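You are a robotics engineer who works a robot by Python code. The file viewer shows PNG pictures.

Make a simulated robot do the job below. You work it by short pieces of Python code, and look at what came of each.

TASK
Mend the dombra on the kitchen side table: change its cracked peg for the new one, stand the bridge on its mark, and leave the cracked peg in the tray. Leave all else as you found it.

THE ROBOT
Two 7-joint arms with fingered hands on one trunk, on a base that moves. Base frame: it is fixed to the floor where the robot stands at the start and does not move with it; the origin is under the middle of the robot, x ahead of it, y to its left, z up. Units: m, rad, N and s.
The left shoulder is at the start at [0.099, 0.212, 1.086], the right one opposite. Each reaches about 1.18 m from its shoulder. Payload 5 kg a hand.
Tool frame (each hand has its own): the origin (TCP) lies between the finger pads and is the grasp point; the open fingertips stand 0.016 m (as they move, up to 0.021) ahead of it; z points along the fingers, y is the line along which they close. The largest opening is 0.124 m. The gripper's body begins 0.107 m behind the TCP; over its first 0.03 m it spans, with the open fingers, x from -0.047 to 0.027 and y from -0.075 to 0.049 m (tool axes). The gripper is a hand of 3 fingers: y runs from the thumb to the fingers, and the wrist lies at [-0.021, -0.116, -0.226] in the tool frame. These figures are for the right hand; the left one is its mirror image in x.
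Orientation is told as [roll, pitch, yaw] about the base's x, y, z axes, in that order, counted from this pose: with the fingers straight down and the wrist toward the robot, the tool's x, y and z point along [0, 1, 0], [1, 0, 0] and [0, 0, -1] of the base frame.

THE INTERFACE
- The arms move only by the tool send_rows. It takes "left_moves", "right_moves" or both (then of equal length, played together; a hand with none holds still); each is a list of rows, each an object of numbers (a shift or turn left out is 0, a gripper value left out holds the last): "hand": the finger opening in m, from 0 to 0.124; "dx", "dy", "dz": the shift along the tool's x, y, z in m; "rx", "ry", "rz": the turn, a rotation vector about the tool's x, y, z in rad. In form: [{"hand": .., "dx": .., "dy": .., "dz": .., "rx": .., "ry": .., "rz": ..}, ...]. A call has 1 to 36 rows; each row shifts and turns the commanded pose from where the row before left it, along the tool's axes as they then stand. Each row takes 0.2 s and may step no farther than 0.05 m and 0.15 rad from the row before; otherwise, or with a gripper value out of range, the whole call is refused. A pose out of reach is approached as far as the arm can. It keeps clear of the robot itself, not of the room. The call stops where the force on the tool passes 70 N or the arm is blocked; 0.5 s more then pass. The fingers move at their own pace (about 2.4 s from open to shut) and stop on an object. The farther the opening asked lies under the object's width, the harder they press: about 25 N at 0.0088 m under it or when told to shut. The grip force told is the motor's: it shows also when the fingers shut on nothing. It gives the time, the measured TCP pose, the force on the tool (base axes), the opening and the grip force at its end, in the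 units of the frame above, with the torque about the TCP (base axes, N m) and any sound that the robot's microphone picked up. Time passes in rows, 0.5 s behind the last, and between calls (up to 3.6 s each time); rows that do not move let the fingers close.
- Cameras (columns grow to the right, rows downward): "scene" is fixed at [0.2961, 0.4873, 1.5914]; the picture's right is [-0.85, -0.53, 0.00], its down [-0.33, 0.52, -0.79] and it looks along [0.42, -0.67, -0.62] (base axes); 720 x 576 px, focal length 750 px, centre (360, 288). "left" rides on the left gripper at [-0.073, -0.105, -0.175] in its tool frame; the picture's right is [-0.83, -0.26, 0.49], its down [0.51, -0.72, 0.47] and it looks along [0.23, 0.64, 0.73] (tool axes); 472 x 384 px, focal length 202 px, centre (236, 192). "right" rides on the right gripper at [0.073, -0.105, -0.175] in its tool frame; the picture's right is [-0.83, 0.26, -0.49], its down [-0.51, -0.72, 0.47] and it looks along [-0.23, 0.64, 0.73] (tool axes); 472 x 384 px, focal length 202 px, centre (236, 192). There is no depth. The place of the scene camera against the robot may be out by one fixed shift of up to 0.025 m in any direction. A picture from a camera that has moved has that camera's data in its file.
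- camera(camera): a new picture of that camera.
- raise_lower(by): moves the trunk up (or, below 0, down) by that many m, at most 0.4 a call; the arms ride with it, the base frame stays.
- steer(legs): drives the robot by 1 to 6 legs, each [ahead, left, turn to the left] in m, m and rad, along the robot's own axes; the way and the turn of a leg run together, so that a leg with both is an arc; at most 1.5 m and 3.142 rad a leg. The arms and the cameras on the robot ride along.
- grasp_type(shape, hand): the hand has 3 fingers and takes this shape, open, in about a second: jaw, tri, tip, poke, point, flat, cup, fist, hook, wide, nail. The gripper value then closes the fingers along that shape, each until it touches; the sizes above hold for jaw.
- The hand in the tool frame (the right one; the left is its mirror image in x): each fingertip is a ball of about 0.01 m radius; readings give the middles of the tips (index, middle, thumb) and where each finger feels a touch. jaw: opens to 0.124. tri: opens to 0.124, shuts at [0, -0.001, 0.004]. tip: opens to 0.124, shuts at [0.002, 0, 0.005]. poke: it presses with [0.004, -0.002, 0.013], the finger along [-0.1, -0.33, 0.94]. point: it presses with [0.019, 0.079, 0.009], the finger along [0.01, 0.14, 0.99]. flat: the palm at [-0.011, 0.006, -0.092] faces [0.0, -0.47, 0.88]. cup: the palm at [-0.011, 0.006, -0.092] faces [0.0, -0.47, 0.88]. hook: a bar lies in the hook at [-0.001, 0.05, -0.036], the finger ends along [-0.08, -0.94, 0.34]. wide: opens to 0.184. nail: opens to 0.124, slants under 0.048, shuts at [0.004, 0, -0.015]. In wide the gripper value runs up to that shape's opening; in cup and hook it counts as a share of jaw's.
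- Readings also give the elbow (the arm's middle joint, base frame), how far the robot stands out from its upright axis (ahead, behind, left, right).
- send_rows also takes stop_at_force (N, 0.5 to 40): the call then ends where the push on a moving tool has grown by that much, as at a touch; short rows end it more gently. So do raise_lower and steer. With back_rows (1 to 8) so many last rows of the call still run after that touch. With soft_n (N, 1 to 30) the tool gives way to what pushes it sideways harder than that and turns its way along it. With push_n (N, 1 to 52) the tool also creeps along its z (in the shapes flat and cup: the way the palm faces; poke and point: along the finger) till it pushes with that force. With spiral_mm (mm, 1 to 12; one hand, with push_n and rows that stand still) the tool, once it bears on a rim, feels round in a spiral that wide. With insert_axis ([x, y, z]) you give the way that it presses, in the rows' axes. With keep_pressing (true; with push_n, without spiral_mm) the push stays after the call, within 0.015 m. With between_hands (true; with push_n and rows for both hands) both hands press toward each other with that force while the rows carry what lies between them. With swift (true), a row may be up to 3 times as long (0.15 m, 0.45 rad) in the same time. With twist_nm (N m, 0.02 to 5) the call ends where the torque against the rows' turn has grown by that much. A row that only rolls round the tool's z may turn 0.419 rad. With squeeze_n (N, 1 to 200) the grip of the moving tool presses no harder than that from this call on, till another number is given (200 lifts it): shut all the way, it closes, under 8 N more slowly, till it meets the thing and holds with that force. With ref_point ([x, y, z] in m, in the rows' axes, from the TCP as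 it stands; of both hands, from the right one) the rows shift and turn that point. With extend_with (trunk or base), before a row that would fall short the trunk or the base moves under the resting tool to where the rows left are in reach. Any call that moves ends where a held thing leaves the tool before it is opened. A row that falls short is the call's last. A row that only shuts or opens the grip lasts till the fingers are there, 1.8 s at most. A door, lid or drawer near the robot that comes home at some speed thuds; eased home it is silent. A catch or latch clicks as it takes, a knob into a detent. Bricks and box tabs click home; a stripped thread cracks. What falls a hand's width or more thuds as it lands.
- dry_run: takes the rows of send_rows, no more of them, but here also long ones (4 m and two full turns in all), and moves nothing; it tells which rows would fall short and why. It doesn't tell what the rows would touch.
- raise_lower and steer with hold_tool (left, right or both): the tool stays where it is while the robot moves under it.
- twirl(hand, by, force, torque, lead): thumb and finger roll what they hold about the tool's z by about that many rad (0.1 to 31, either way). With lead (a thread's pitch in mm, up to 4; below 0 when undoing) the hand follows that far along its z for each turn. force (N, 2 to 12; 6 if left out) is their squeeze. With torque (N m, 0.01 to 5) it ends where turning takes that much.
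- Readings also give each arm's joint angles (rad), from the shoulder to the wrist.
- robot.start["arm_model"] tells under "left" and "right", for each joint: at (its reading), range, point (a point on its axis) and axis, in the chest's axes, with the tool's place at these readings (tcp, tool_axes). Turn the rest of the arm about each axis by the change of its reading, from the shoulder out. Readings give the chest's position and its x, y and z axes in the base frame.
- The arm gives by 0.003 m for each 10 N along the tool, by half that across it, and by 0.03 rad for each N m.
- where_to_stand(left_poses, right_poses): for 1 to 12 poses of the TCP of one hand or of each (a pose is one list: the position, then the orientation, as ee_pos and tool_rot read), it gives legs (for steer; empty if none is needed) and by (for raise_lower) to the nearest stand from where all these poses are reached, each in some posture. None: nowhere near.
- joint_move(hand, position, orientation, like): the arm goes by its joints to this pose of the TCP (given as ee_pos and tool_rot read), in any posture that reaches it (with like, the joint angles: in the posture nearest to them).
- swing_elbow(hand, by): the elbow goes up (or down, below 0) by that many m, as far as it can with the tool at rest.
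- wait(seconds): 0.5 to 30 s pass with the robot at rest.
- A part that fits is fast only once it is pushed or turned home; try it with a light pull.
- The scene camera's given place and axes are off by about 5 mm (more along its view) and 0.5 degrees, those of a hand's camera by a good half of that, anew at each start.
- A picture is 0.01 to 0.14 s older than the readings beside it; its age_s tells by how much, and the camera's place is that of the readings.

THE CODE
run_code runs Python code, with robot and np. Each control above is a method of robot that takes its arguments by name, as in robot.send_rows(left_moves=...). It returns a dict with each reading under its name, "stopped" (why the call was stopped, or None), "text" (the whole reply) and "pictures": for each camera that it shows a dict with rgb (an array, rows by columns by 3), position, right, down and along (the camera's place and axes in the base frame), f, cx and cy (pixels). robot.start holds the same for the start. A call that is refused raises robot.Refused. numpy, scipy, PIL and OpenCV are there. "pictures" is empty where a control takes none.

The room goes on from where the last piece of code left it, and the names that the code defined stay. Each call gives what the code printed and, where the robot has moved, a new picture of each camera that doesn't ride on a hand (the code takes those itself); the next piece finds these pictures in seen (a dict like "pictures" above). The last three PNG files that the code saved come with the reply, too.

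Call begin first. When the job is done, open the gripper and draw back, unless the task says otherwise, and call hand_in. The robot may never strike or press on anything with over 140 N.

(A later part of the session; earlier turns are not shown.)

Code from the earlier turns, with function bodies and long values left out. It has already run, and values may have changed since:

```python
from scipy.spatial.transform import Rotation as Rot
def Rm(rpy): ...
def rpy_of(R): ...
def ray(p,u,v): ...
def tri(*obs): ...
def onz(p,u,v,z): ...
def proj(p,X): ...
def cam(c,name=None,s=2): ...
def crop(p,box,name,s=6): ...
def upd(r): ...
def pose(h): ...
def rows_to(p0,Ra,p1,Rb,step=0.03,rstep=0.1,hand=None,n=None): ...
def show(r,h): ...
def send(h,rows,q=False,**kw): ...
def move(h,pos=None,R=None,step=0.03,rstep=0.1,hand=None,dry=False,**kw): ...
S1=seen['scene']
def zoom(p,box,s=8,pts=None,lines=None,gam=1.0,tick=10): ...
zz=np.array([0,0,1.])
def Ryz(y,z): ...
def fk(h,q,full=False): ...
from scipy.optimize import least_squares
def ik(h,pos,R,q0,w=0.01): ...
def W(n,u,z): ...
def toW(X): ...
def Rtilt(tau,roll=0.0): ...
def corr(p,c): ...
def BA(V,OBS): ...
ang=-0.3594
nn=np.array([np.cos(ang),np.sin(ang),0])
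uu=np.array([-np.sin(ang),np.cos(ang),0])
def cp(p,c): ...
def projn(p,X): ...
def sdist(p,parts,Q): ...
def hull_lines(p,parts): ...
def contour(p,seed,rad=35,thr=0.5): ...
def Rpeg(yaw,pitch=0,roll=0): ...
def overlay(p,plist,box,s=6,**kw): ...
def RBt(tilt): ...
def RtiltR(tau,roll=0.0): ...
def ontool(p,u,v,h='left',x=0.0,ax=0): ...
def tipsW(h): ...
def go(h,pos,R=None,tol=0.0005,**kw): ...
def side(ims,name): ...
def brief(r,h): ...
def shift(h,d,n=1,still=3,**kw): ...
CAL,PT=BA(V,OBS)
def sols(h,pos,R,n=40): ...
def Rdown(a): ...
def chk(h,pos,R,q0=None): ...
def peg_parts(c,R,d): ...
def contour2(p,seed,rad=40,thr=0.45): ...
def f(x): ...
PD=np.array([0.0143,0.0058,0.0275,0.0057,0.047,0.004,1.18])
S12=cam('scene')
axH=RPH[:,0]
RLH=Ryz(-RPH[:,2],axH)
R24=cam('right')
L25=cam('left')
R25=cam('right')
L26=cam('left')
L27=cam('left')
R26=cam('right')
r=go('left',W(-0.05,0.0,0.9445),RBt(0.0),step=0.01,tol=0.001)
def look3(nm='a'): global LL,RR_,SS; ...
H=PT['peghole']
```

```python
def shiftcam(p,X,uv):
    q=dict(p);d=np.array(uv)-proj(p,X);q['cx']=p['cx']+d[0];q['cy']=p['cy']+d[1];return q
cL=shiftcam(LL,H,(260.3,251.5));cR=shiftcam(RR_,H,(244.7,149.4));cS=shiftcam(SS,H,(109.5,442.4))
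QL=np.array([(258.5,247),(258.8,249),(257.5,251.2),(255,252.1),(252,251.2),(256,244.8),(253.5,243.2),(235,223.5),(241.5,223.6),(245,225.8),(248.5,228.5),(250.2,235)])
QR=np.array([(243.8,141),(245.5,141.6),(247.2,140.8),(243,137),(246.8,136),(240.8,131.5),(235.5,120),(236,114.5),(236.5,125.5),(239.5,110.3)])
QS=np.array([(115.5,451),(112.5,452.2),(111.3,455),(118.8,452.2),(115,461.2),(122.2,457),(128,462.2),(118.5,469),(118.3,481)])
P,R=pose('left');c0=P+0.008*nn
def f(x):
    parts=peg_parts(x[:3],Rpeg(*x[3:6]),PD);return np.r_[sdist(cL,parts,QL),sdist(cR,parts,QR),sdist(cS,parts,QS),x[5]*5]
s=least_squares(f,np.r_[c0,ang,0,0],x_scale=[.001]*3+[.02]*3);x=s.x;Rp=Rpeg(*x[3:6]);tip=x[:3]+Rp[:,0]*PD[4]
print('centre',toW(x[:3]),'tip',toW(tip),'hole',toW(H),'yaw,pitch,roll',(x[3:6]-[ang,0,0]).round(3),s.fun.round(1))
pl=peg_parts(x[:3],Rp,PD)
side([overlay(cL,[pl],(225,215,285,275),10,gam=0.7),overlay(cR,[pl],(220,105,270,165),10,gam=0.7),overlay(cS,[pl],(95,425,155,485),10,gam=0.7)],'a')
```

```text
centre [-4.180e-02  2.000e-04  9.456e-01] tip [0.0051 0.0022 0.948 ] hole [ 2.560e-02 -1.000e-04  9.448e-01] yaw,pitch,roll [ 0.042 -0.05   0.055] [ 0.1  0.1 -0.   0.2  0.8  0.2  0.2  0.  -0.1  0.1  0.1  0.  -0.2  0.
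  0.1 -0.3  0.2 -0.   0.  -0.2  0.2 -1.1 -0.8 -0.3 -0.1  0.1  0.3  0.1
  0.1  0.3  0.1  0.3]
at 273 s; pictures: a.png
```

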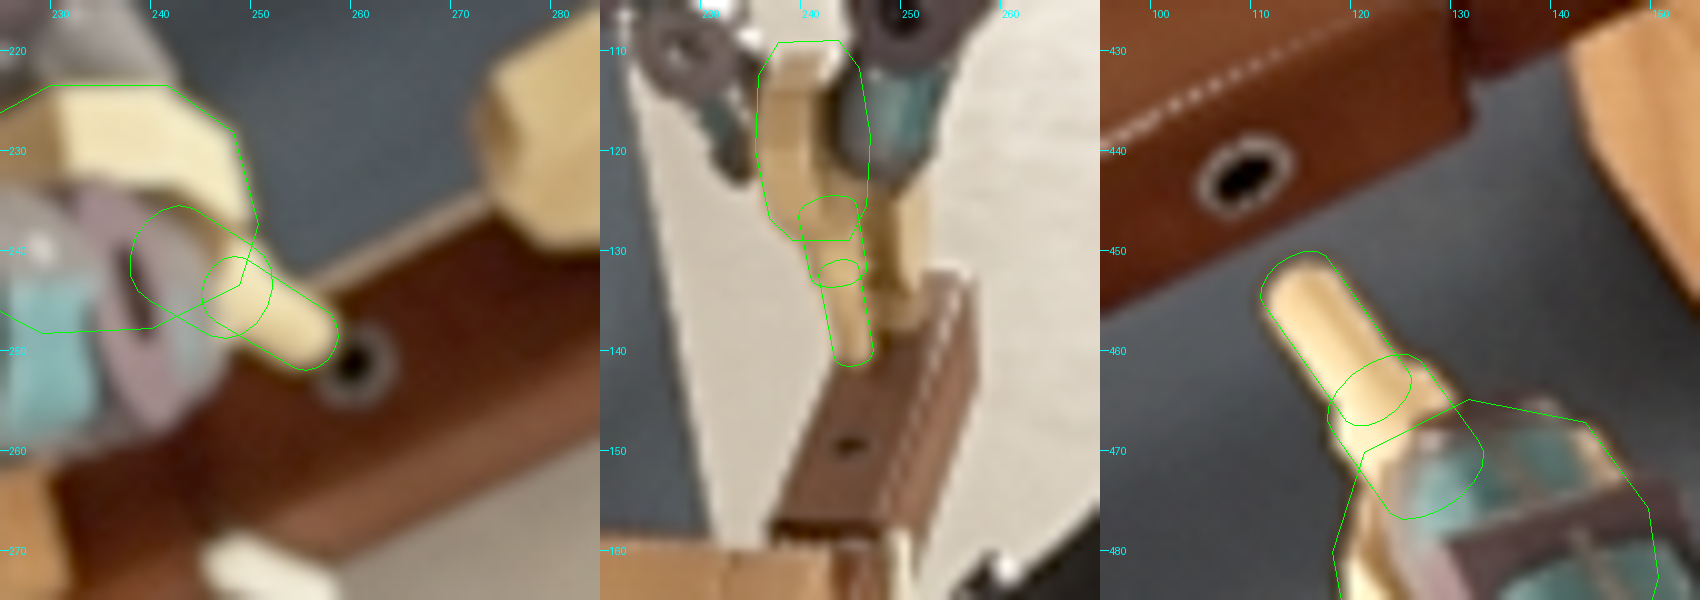

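```python
P,R=pose('left')
tip_t=R.T@(tip-P);ax_t=R.T@Rp[:,0];Rp_l=R.T@Rp;c_l=R.T@(x[:3]-P)
dR=Rot.from_rotvec(np.cross(Rp[:,0],nn)).as_matrix();R2_=dR@R;P2=H-0.004*nn-R2_@tip_t
r=send('left',rows_to(P,R,P2,R2_,step=0.004,rstep=0.02)+[{},{}],q=True,stop_at_force=3);brief(r,'left')
look3();P,R=pose('left');pl=peg_parts(P+R@c_l,R@Rp_l,PD);print('tip',toW(P+R@tip_t))
def tri3(nm='a',pl=None):
    f=lambda c,b:zoom(c,b,10,gam=0.7,pts=[H],tick=5,lines=None if pl is None else hull_lines(c,pl))
    side([f(LL,(225,215,285,275)),f(RR_,(220,105,270,165)),f(SS,(90,420,150,480))],nm)
tri3('a');tri3('b',pl)
```

```text
t 276.6 None W [-3.270e-02 -8.000e-04  9.431e-01] Fnuz [-0.1 -0.4 -0.5] Tnuz [ 0.    0.   -0.02] w 0.005 g 25.2 [[-0.0016, 0.0067, 0.0048], None, [-0.0005, -0.0064, 0.0042]] []
tip [ 0.0227 -0.0013  0.9426]
at 277 s; pictures: scene, a.png, b.png
```

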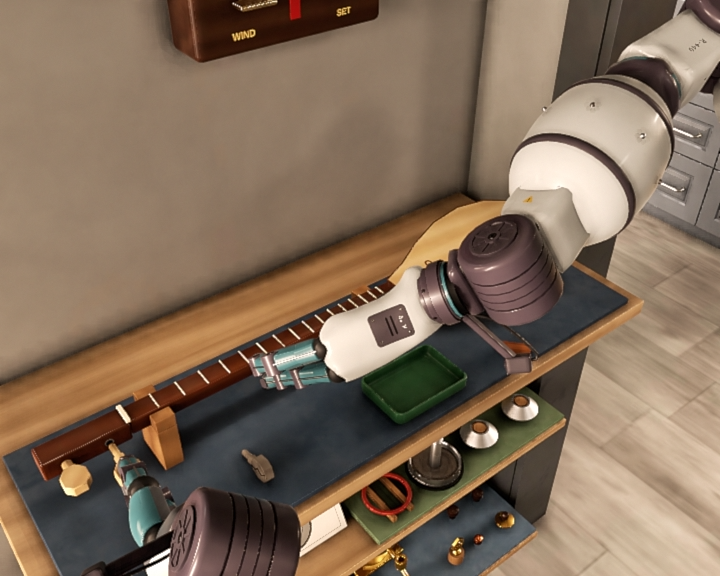

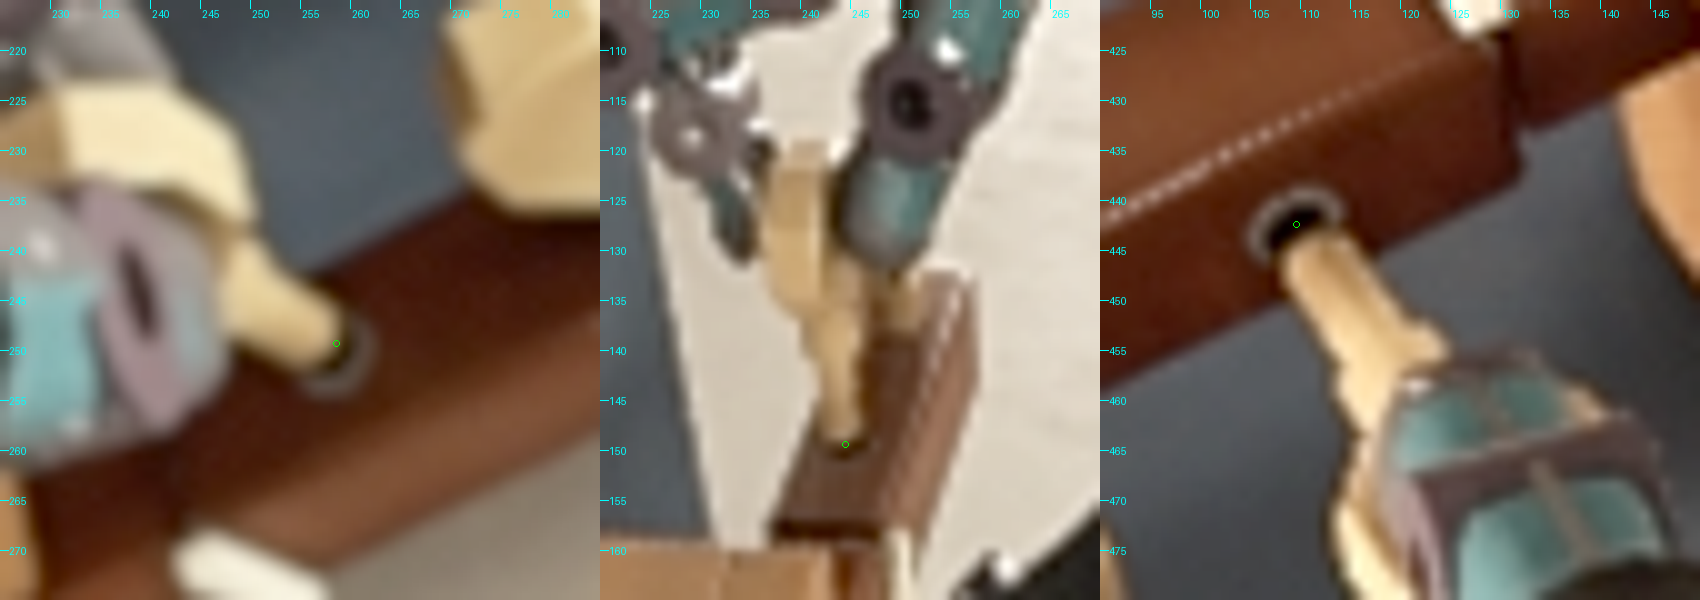

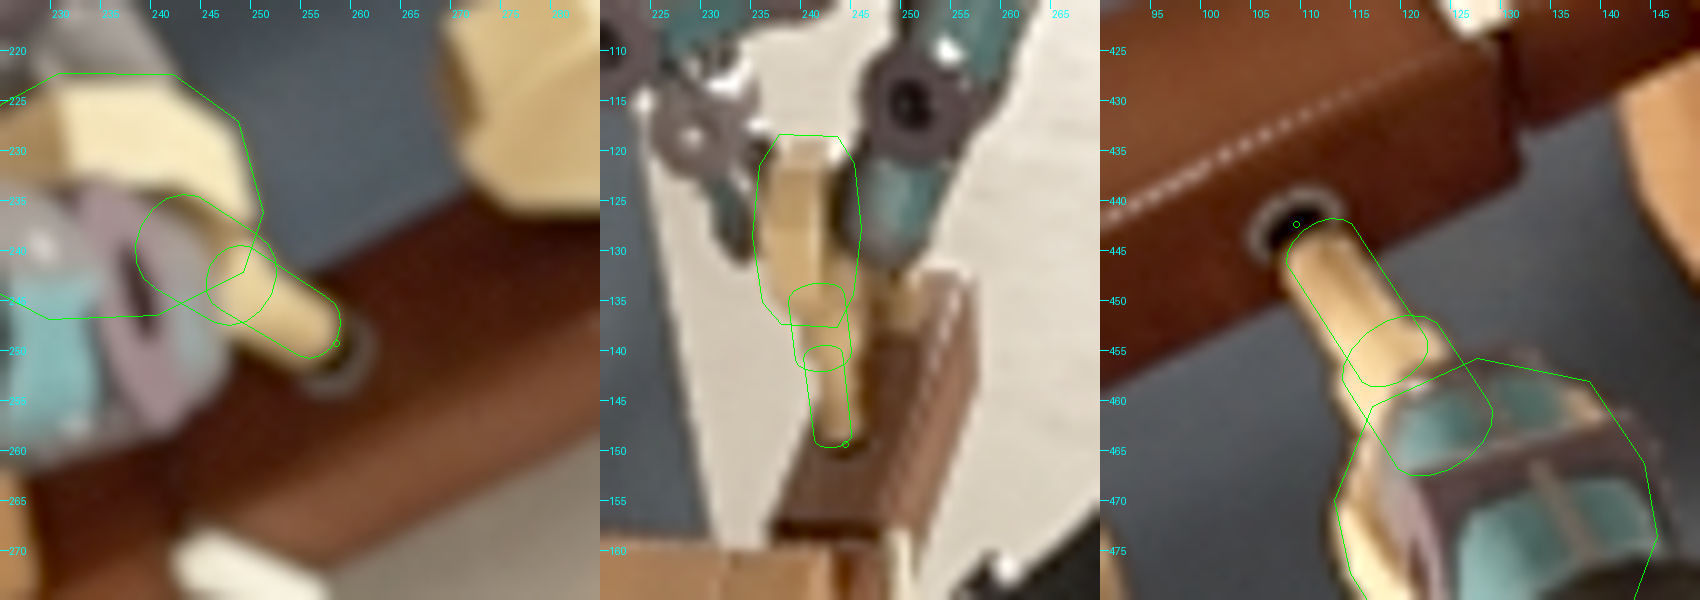

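```python
cL=shiftcam(LL,H,(258.1,250.2));cR=shiftcam(RR_,H,(244.7,149.4));cS=shiftcam(SS,H,(109.5,442.4))
T,e=tri((cL,255.6,248.8),(cR,244.0,147.9),(cS,111.7,446.2));d=toW(H)-toW(T);print(d,e)
r=shift('left',d[1]*uu+d[2]*zz,1,still=2)
r=shift('left',0.007*nn,7,still=3,stop_at_force=3)
look3();tri3('a')
```

```text
[0.0047 0.0005 0.0011] [0.0004, 0.0005, 0.0008]
t 279.5 None W [-3.230e-02 -9.000e-04  9.457e-01] Fnuz [-0.3 -0.3 -0. ] Tnuz [-0.03 -0.03 -0.01] w 0.005 g 24.8 [[-0.0024, 0.0056, 0.0049], None, [-0.0011, -0.0066, 0.0042]] []
t 281.7 None W [-0.026  -0.0016  0.9454] Fnuz [0.2 0.2 0.1] Tnuz [ 0.   -0.01 -0.01] w 0.004 g 24.7 [[-0.0028, 0.0062, 0.0045], None, [-0.0004, -0.0064, 0.0034]] []
at 282 s; pictures: scene, a.png
```

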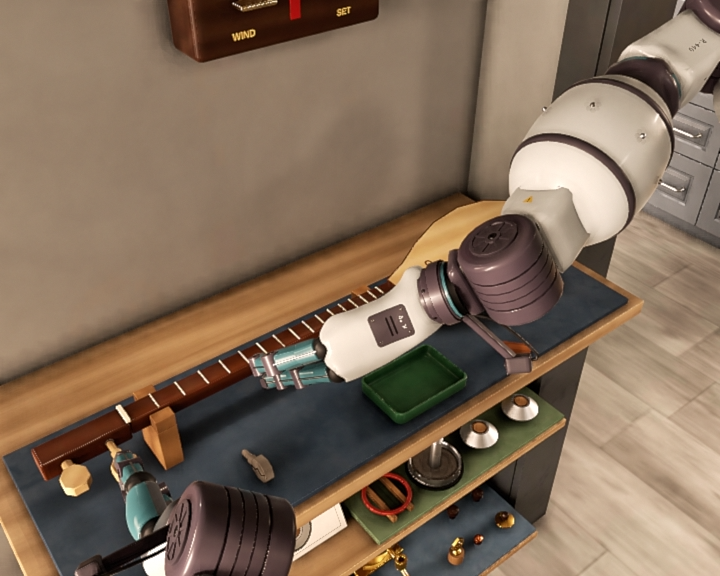

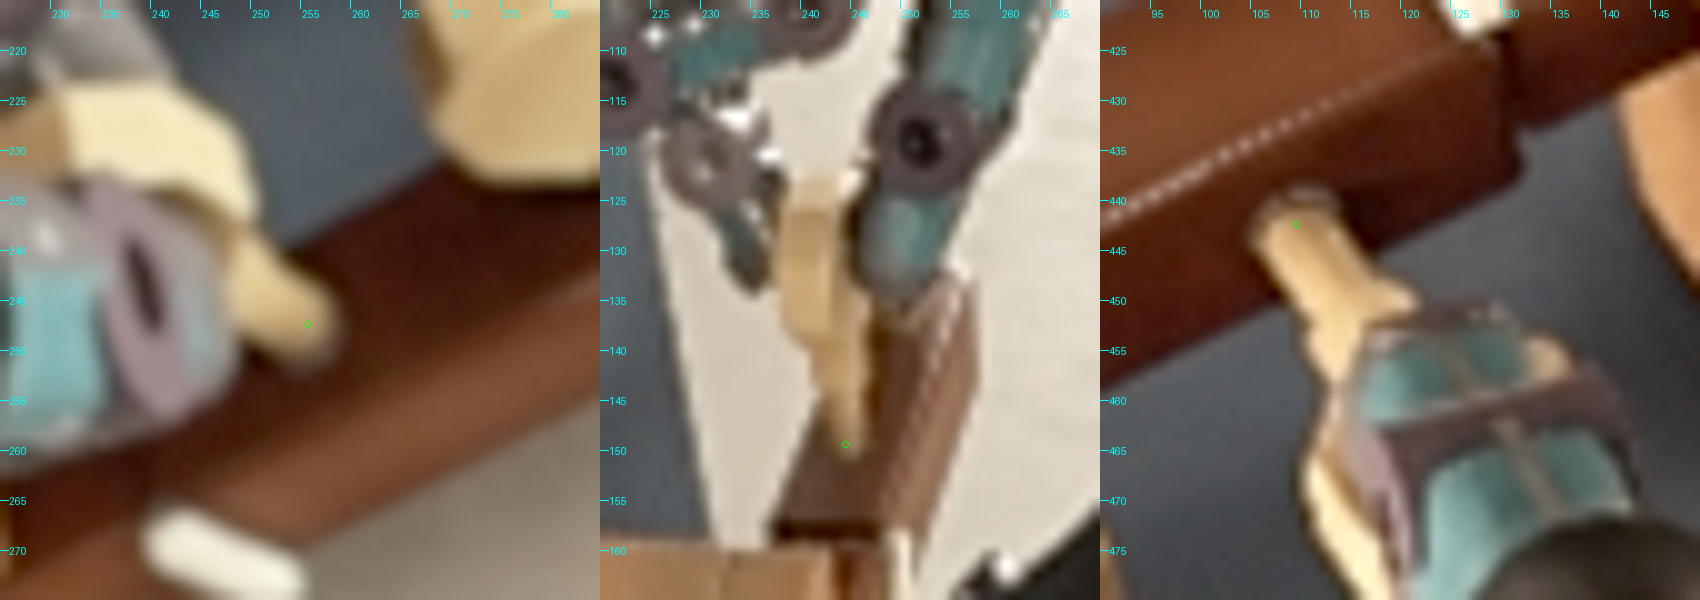

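```python
for i in range(13):
    r=shift('left',0.002*nn,2,still=3,stop_at_force=7)
    F=-np.dot(r.get('left_mean force',r['left_force']),nn)
    if r['stopped'] or F>9: break
look3();tri3('a')
```

```text
t 285.1 None W [-2.430e-02 -9.000e-04  9.453e-01] Fnuz [-0.4  0.2  0.5] Tnuz [-0.04  0.    0.  ] w 0.004 g 25.3 [[-0.0032, 0.0067, 0.0047], None, [-0.0009, -0.0067, 0.0042]] []
t 286.3 None W [-2.200e-02 -9.000e-04  9.455e-01] Fnuz [-0.8 -0.3  0.5] Tnuz [-0.01 -0.04  0.02] w 0.0039 g 24.8 [[-0.0019, 0.0056, 0.0048], None, [-0.0006, -0.005, 0.0034]] []
t 287.5 None W [-0.0191 -0.0016  0.946 ] Fnuz [-1.3  0.2  0.2] Tnuz [ 0.04 -0.02  0.01] w 0.0039 g 24.5 [[-0.0034, 0.0062, 0.0052], None, [-0.0007, -0.0058, 0.0044]] []
t 288.8 None W [-0.0189 -0.0016  0.9455] Fnuz [-2.4  0.5  0.1] Tnuz [-0.01 -0.    0.  ] w 0.0039 g 25.1 [[-0.0034, 0.0065, 0.0053], None, [-0.0015, -0.0063, 0.0036]] []
t 289.9 None W [-0.0166 -0.0014  0.9466] Fnuz [-2.2  0.5  0.3] Tnuz [0.02 0.01 0.04] w 0.0039 g 25.5 [[-0.0033, 0.0062, 0.0054], None, [-0.0006, -0.0065, 0.0039]] []
t 291.1 None W [-0.0165 -0.0014  0.9461] Fnuz [-2.5  0.4 -0.4] Tnuz [ 0.01 -0.02  0.04] w 0.0039 g 25.3 [[-0.0034, 0.0057, 0.0045], None, [-0.0005, -0.0053, 0.0033]] []
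t 292.3 None W [-1.450e-02 -9.000e-04  9.463e-01] Fnuz [-5.1  1.4 -1. ] Tnuz [-0.03  0.03  0.03] w 0.0039 g 24.8 [[-0.0022, 0.006, 0.0058], None, [-0.0008, -0.006, 0.004]] []
t 293.5 None W [-1.230e-02  5.000e-04  9.458e-01] Fnuz [-7.5  1.2 -1. ] Tnuz [-0.02  0.05  0.02] w 0.0039 g 25.4 [[-0.0023, 0.0054, 0.0053], None, [-0.0007, -0.0061, 0.0041]] []
t 294.7 None W [-0.0119 -0.0011  0.9463] Fnuz [-9.6  1.9 -0.8] Tnuz [ 0.02  0.02 -0.01] w 0.004 g 24.2 [[-0.0024, 0.0058, 0.0055], None, [-0.0014, -0.0061, 0.0034]] []
at 295 s; pictures: scene, a.png
```

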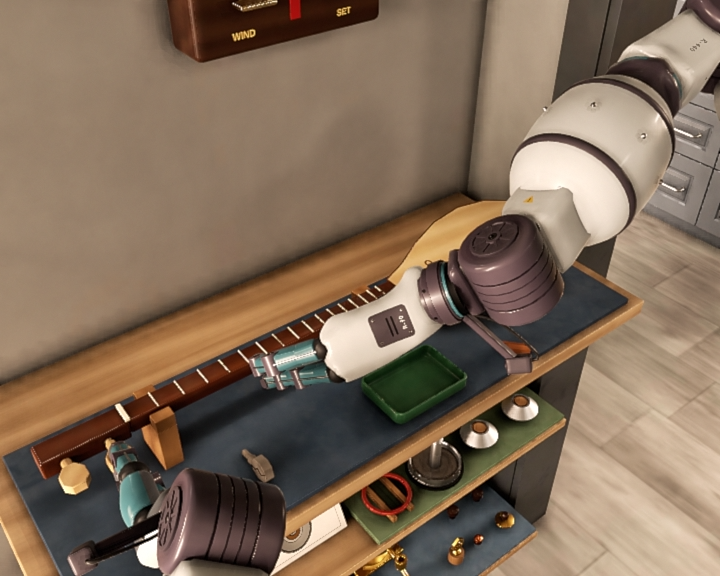

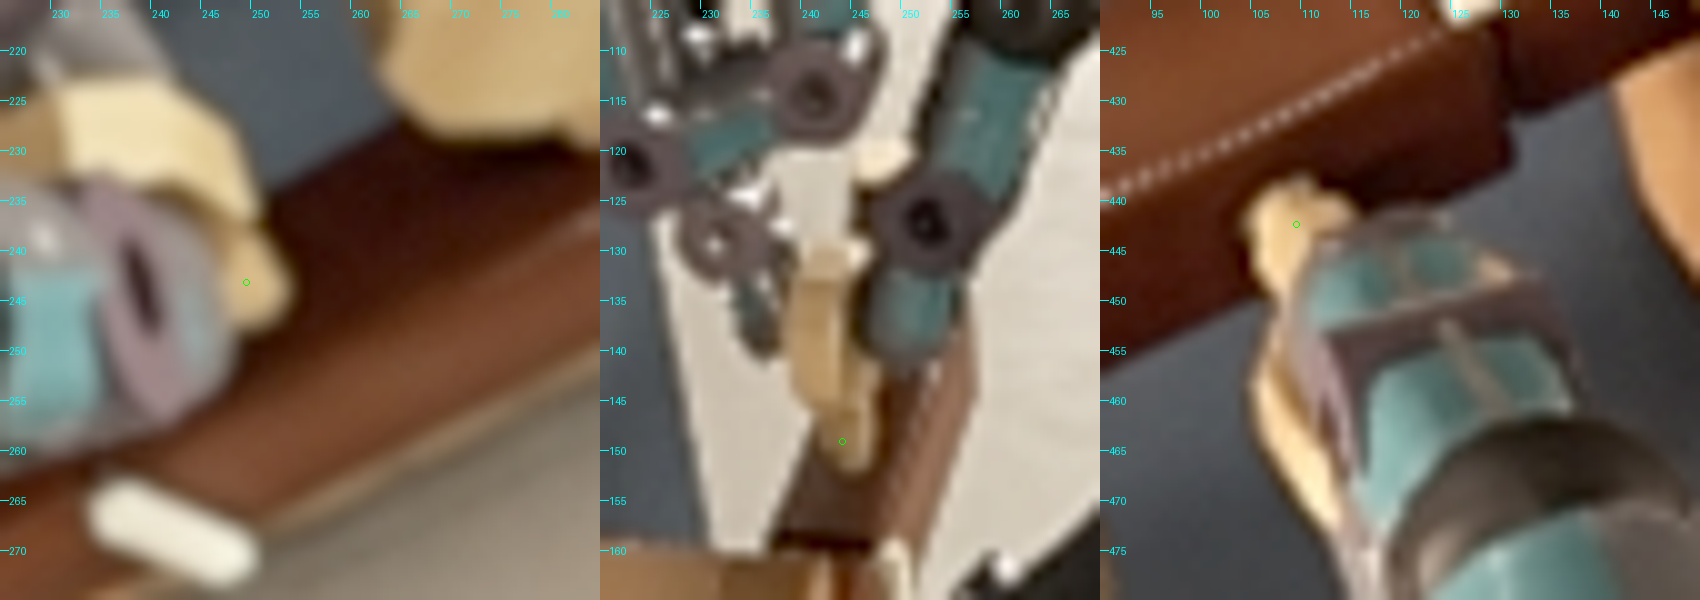

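```python
r=shift('left',0.0008*uu-0.0005*zz,1,still=3)
for i in range(10):
    r=shift('left',0.0015*nn,2,still=3,stop_at_force=7)
    F=-np.dot(r.get('left_mean force',r['left_force']),nn)
    if r['stopped'] or F>18 or 'heard' in r: break
look3();tri3('a')
zoom(SS,(20,380,200,500),6,gam=0.7).save('b.png')
```

```text
t 297.8 None W [-1.160e-02 -9.000e-04  9.462e-01] Fnuz [-8.4  1.7 -0.8] Tnuz [ 0.   -0.01  0.02] w 0.004 g 24.7 [[-0.002, 0.0061, 0.0046], None, [-0.0018, -0.0052, 0.0039]] []
t 299.0 None W [-0.0113 -0.001   0.946 ] Fnuz [-9.5  1.4 -1. ] Tnuz [-0.02  0.    0.04] w 0.004 g 25.3 [[-0.0009, 0.0058, 0.0046], None, [-0.0012, -0.0062, 0.0037]] []
t 300.2 None W [-7.700e-03 -1.000e-04  9.456e-01] Fnuz [-6.5  0.5 -0.6] Tnuz [ 0.03 -0.02  0.03] w 0.004 g 24.9 [[-0.0016, 0.0059, 0.0054], None, [-0.0014, -0.0059, 0.0036]] []
t 301.4 None W [-5.100e-03 -7.000e-04  9.458e-01] Fnuz [-6.2  0.6 -0.4] Tnuz [0.01 0.01 0.03] w 0.004 g 25.0 [[-0.002, 0.0058, 0.0052], None, [-0.0008, -0.0059, 0.0036]] [('heard', 'snap')]
at 302 s; pictures: scene, a.png, b.png
```

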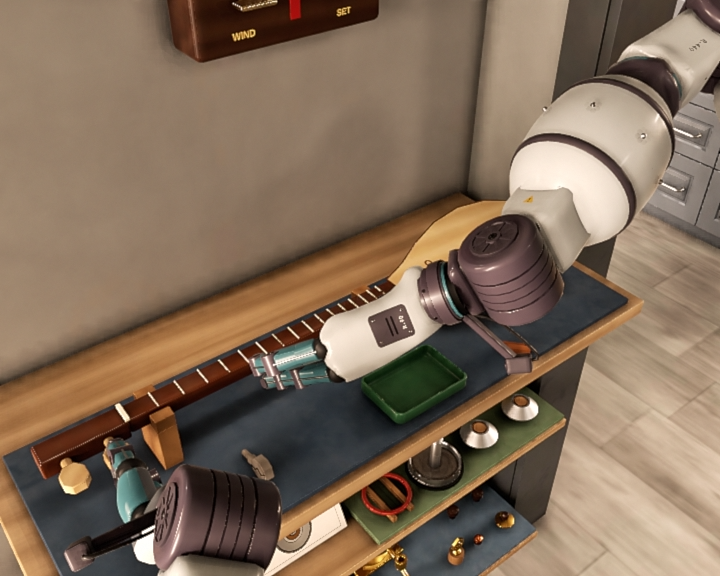

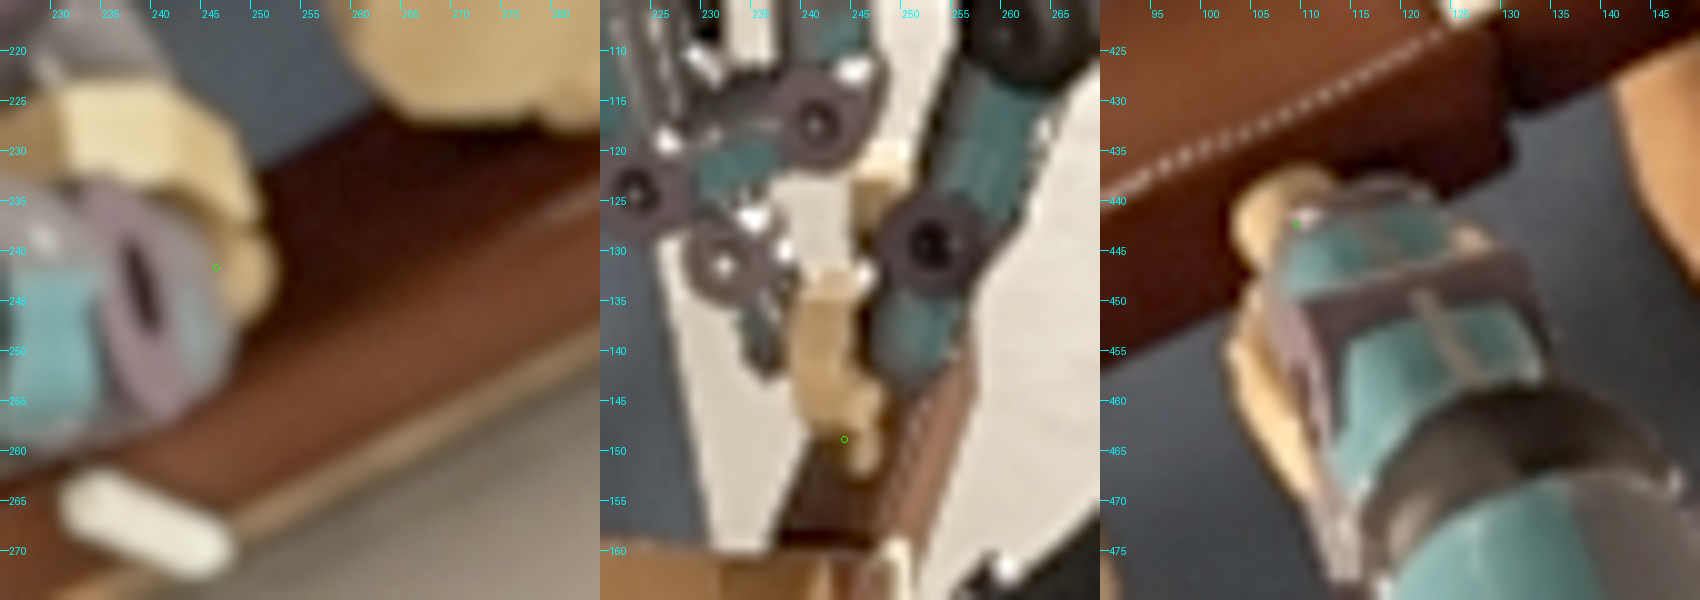

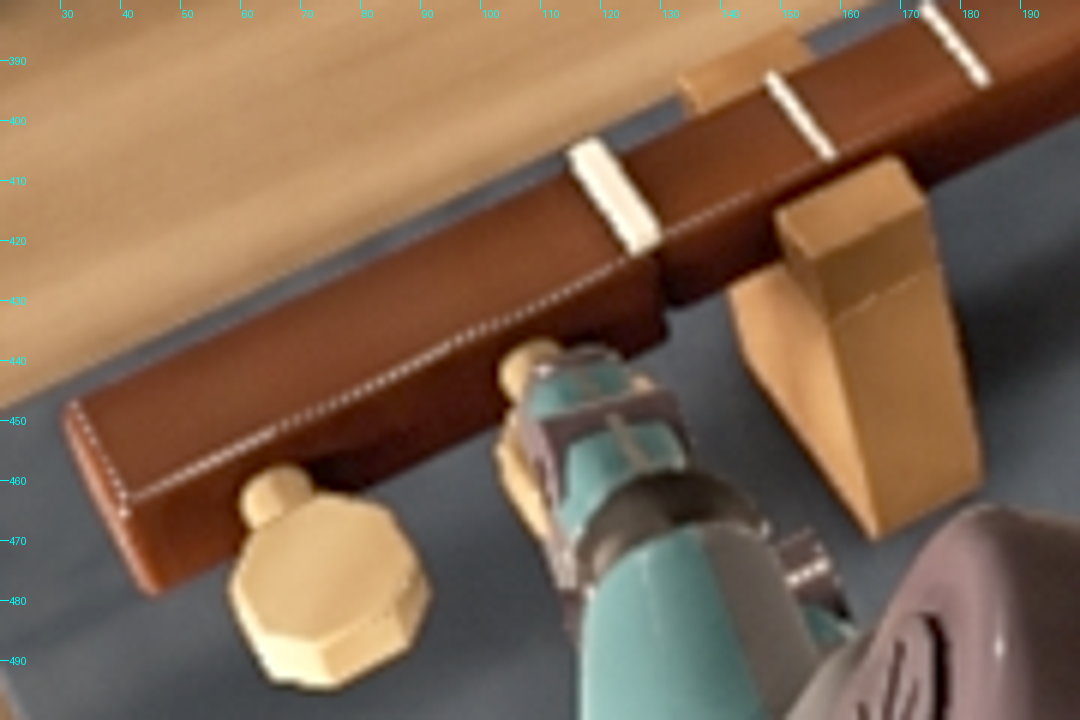

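```python
Fn=lambda r:np.dot(r.get('left_mean force',r['left_force']),nn)
for i in range(5):
    r=shift('left',0.001*nn,1,still=3,stop_at_force=7)
    if r['stopped'] or -Fn(r)>12: break
print('pull')
for i in range(18):
    r=shift('left',-(0.002 if Fn(r)<-4 else 0.0008)*nn,1,still=4,stop_at_force=8)
    if r['stopped'] or Fn(r)>2.5: break
look3();tri3('a')
zoom(SS,(20,380,200,500),6,gam=0.7).save('b.png')
```

```text
t 304.6 None W [-4.700e-03 -7.000e-04  9.458e-01] Fnuz [-8.   1.1 -0.7] Tnuz [-0.02 -0.01 -0.01] w 0.004 g 24.4 [[-0.0022, 0.0065, 0.0042], None, [-0.0014, -0.006, 0.0041]] []
t 305.6 None W [-5.500e-03 -6.000e-04  9.468e-01] Fnuz [-10.5   1.6  -1.4] Tnuz [ 0.02  0.02 -0.01] w 0.004 g 25.1 [[-0.002, 0.0063, 0.0052], None, [-0.0009, -0.0056, 0.0042]] []
t 306.6 None W [-3.200e-03 -7.000e-04  9.459e-01] Fnuz [-9.6  1.  -0.6] Tnuz [ 0.03  0.02 -0.01] w 0.004 g 24.9 [[-0.0025, 0.006, 0.0058], None, [-0.0007, -0.0056, 0.0042]] []
t 307.6 None W [-0.0032 -0.0016  0.9463] Fnuz [-9.7  1.1 -1. ] Tnuz [-0.03  0.01  0.05] w 0.004 g 24.7 [[-0.0024, 0.0048, 0.0053], None, [-0.0012, -0.0059, 0.0043]] []
t 308.6 None W [-0.0027 -0.0018  0.9464] Fnuz [-10.1   2.1  -0.8] Tnuz [-0.01 -0.04  0.03] w 0.004 g 25.0 [[-0.0022, 0.0059, 0.005], None, [-0.0015, -0.006, 0.0032]] []
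pull
t 309.8 None W [-0.0028 -0.002   0.9463] Fnuz [-6.5  1.8 -0.9] Tnuz [0.02 0.02 0.03] w 0.0041 g 24.2 [[-0.0033, 0.0053, 0.0058], None, [-0.0007, -0.0056, 0.0033]] []
t 311.4 None W [-0.003  -0.0017  0.9463] Fnuz [-2.8 -0.7 -0.6] Tnuz [0.04 0.01 0.01] w 0.0041 g 24.8 [[-0.0027, 0.0062, 0.0052], None, [-0.0005, -0.005, 0.0037]] []
t 312.6 None W [-0.0032 -0.0019  0.9462] Fnuz [-0.9  0.2 -0.5] Tnuz [-0.01 -0.    0.01] w 0.0041 g 25.4 [[-0.0029, 0.0062, 0.0049], None, [-0.001, -0.0062, 0.004]] []
t 313.8 None W [-0.0045 -0.0013  0.9462] Fnuz [-0.   1.  -0.4] Tnuz [ 0.02 -0.02  0.  ] w 0.0042 g 25.1 [[-0.0032, 0.0065, 0.0049], None, [-0.0008, -0.0055, 0.0039]] []
t 315.0 None W [-0.0052 -0.0015  0.9461] Fnuz [ 0.4  0.6 -0.2] Tnuz [ 0.01 -0.02  0.  ] w 0.0048 g 24.9 [[-0.0031, 0.0056, 0.006], None, [-0.0011, -0.0064, 0.0037]] []
t 316.2 None W [-0.0055 -0.0011  0.946 ] Fnuz [1.  0.3 0. ] Tnuz [-0.02  0.   -0.01] w 0.0048 g 25.2 [[-0.0038, 0.006, 0.0053], None, [-0.002, -0.006, 0.0045]] []
t 317.4 None W [-0.0058 -0.0012  0.9458] Fnuz [3.2 0.4 0.1] Tnuz [-0.01  0.02  0.02] w 0.0052 g 24.5 [[-0.0028, 0.0059, 0.0057], None, [-0.001, -0.0066, 0.0042]] []
at 318 s; pictures: scene, a.png, b.png
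```

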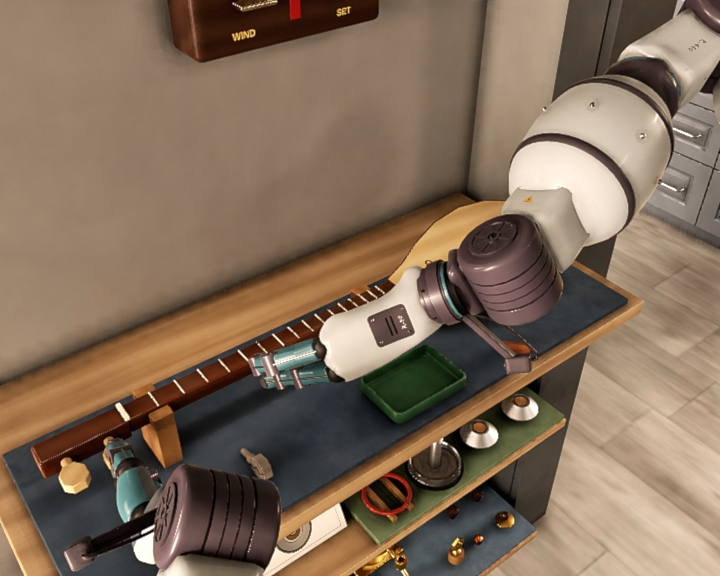

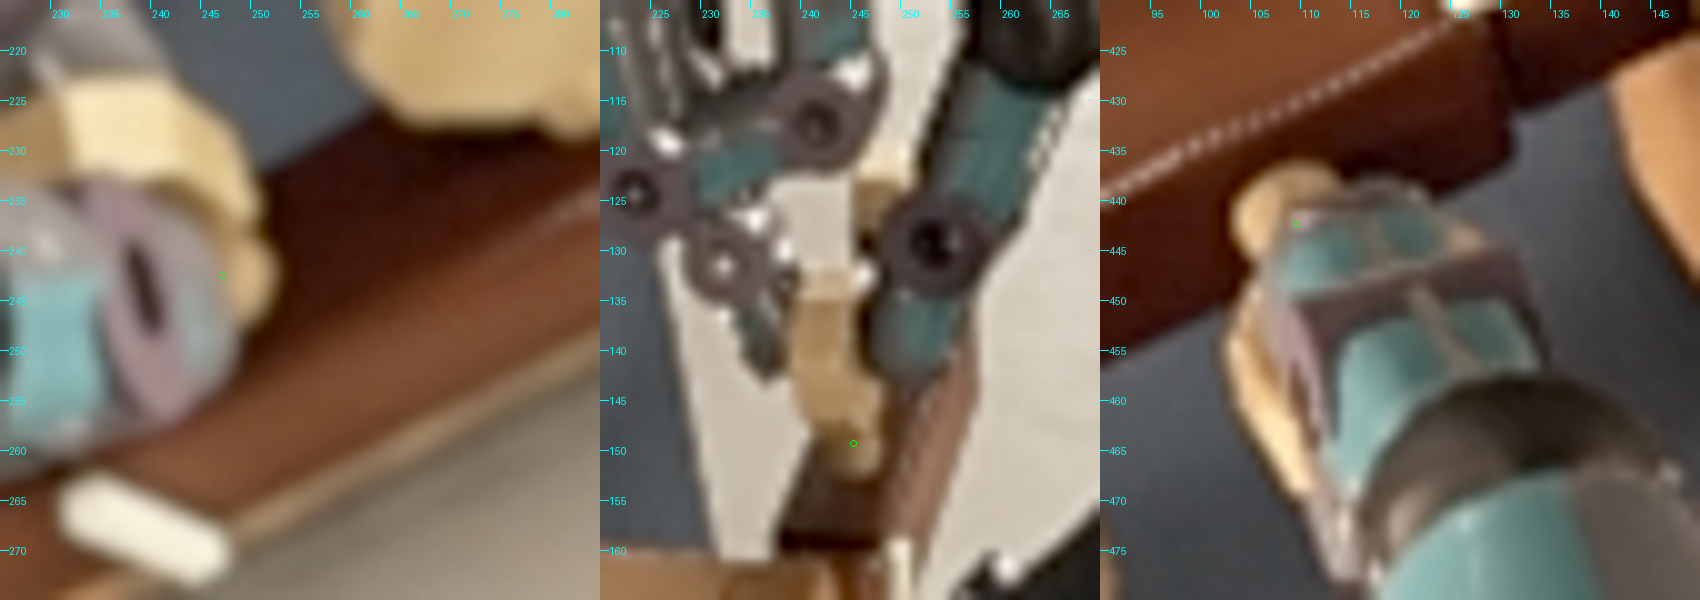

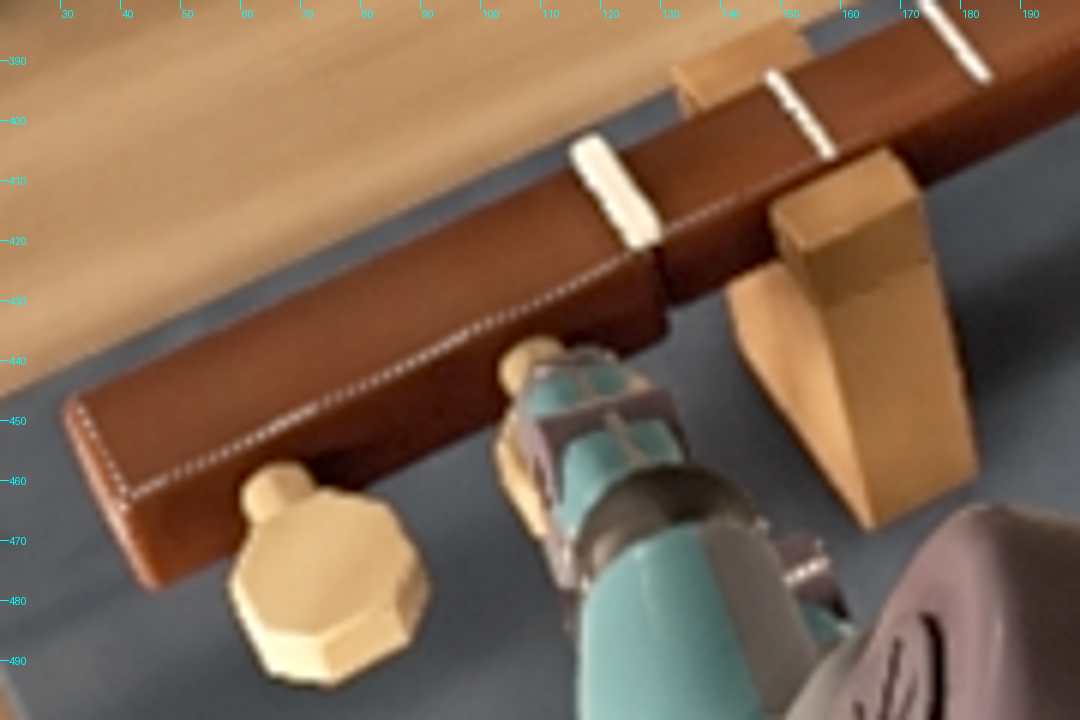

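```python
r=shift('left',0.0015*nn,1,still=4)
r=send('left',[{'hand':0.03},{},{},{}],q=True);brief(r,'left')
r=shift('left',-0.05*nn,6,still=0,stop_at_force=3)
look3();LLa,RRa=LL,RR_
r=move('left',W(-0.09,0.0,1.03),RBt(0.14))
look3()
side([zoom(SS,(20,380,200,520),5,gam=0.8),zoom(S1,(20,380,200,520),5,gam=0.8)],'a')
side([zoom(LLa,(225,205,325,285),8,gam=0.7),zoom(LL,(225,175,315,255),8,gam=0.7)],'b')
```

```text
t 320.7 None W [-4.900e-03 -8.000e-04  9.468e-01] Fnuz [ 0.   0.4 -0.9] Tnuz [-0.05  0.04  0.01] w 0.0048 g 24.6 [[-0.0022, 0.0055, 0.0052], None, [-0.0017, -0.0065, 0.0042]] []
t 322.8 None W [-0.0049 -0.0011  0.9471] Fnuz [-0.1  0.4 -0.5] Tnuz [0.01 0.01 0.04] w 0.0296 g 0.1 None []
t 325.2 None W [-0.0553 -0.0019  0.9464] Fnuz [ 0.2  0.2 -0.2] Tnuz [-0.01 -0.    0.01] w 0.0296 g 0.1 None []
t 326.7 stop None | left [0.7194, 0.1927, 1.0301] [0.027, 1.433, 2.81] F [1.0, 0.7, -0.4] T [0.0, 0.0, 0.01] w 0.0297 g 0.1
at 327 s; pictures: scene, a.png, b.png
```

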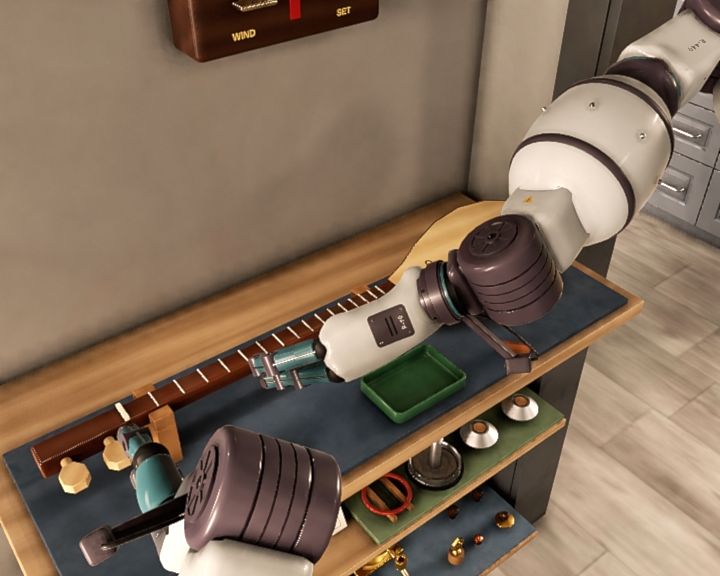

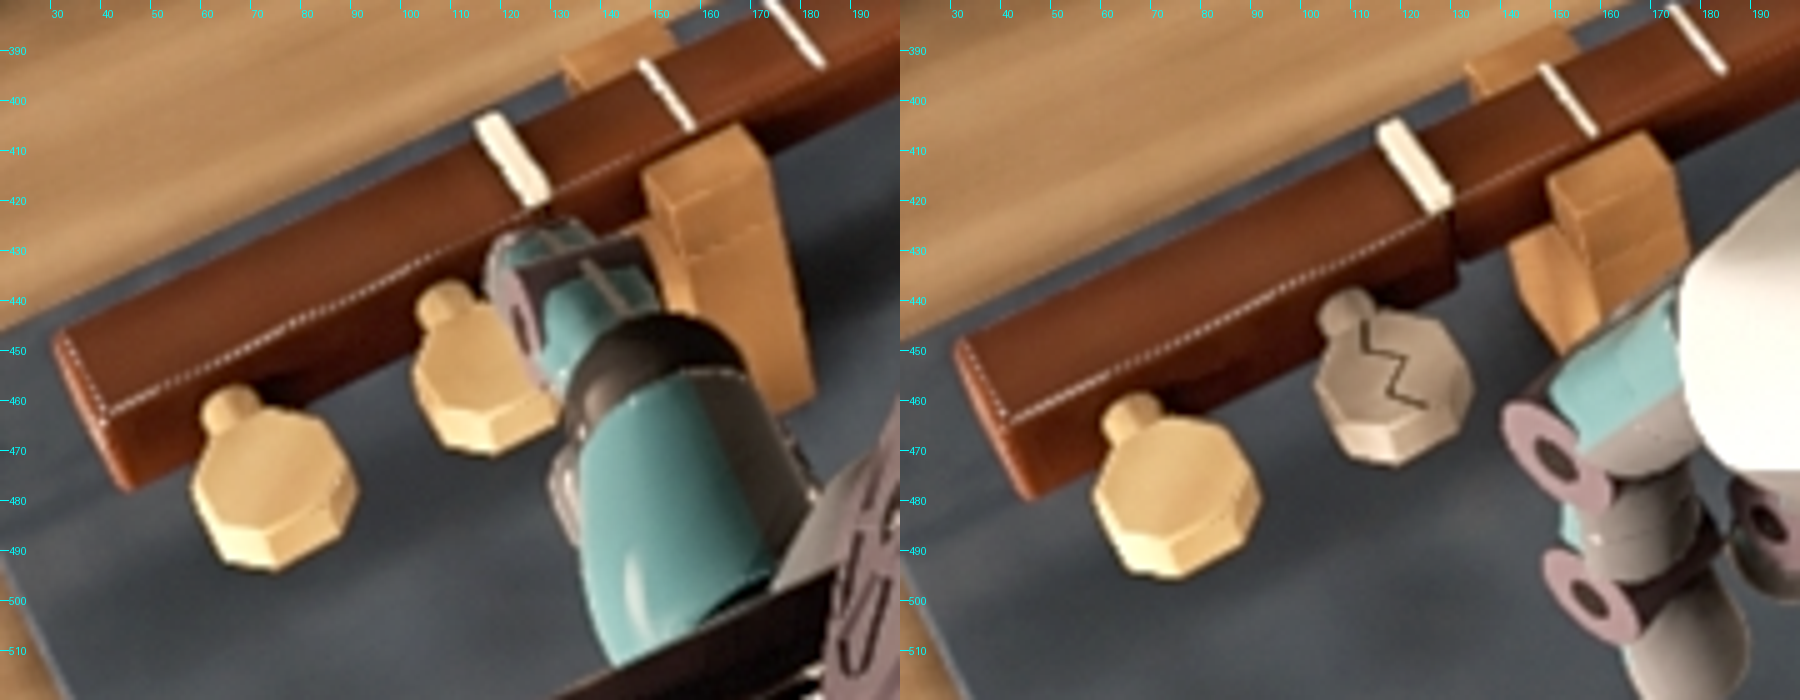

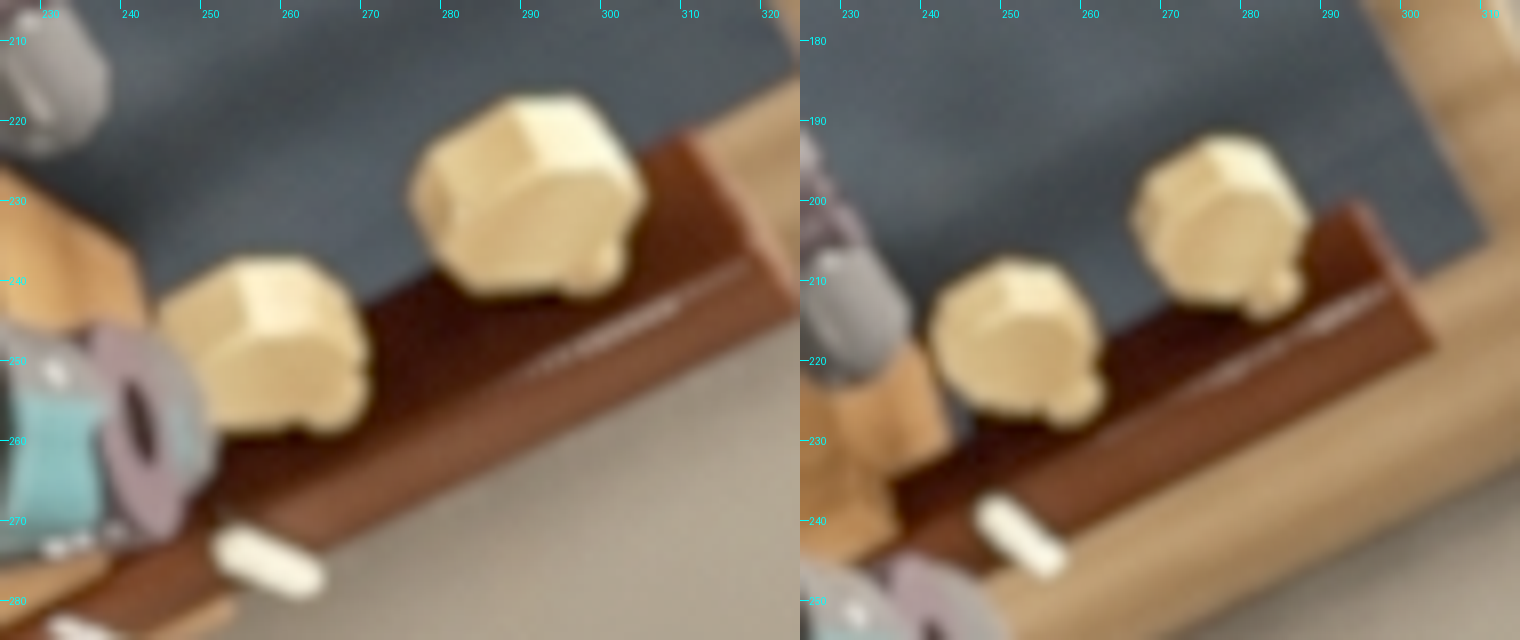

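```python
r=move('left',W(-0.13,0.10,1.04),Rtilt(0.9))
r=move('right',W(-0.07,-0.42,1.04),Rdown(0.7));print(r['right_joint angles'],toW(r['right_elbow']))
r=upd(robot.grasp_type(shape='tip',hand='right'))
r=send('right',[{'hand':0.03},{},{}],q=True)
r=move('right',W(-0.07,-0.58,1.02),Rdown(0.3));print(r['right_joint angles'],toW(r['right_elbow']))
Ra=cp(cam('right','ra'),'right')
r=move('right',W(-0.10,-0.575,0.94),Rdown(0.3),step=0.02);print(r['right_joint angles'],toW(r['right_elbow']))
Rb=cp(cam('right','rb'),'right');Sb=cp(cam('scene'),'scene')
B0=PT['bridge']
def around(c,X,rad=25,s=10,**kw):
    q=proj(c,X).astype(int);return zoom(c,(q[0]-rad,q[1]-rad,q[0]+rad,q[1]+rad),s,tick=5,**kw)
side([around(Ra,B0,gam=0.7),around(Rb,B0,gam=0.7),around(cp(S12,'scene'),B0,gam=0.7)],'a')
```

```text
t 332.7 stop None | left [0.7176, 0.2996, 1.0409] [0.9, 0.004, -1.933] F [-0.7, 0.5, -0.3] T [0.03, -0.04, 0.06] w 0.0297 g 0.0
t 335.8 stop None | right [0.5907, -0.21, 1.039] [-0.005, 0.005, 0.339] F [-0.1, 0.1, 0.2] T [0.03, -0.03, 0.02] w 0.1178 g 0.1
[-0.159, 1.957, 1.176, 2.323, 1.539, -1.173, 0.836] [-0.2289 -0.9429  1.2272]
t 341.5 stop None | right [0.5357, -0.3566, 1.0196] [-0.001, 0.0, -0.054] F [-0.1, -0.4, 0.8] T [-0.03, 0.0, 0.0] w 0.031 g 0.1
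[-0.017, 1.597, 1.108, 2.426, 1.412, -1.47, 0.935] [-0.3245 -1.0289  1.1103]
t 342.6 stop None | right [0.5169, -0.3485, 0.9679] [0.005, 0.006, -0.056] F [0.5, 0.6, -0.8] T [-0.01, 0.01, -0.01] w 0.031 g 0.0
[-0.058, 1.538, 1.042, 2.51, 1.314, -1.433, 0.977] [-0.3391 -1.0347  1.0866]
at 343 s; pictures: scene, ra.png, rb.png, a.png
```

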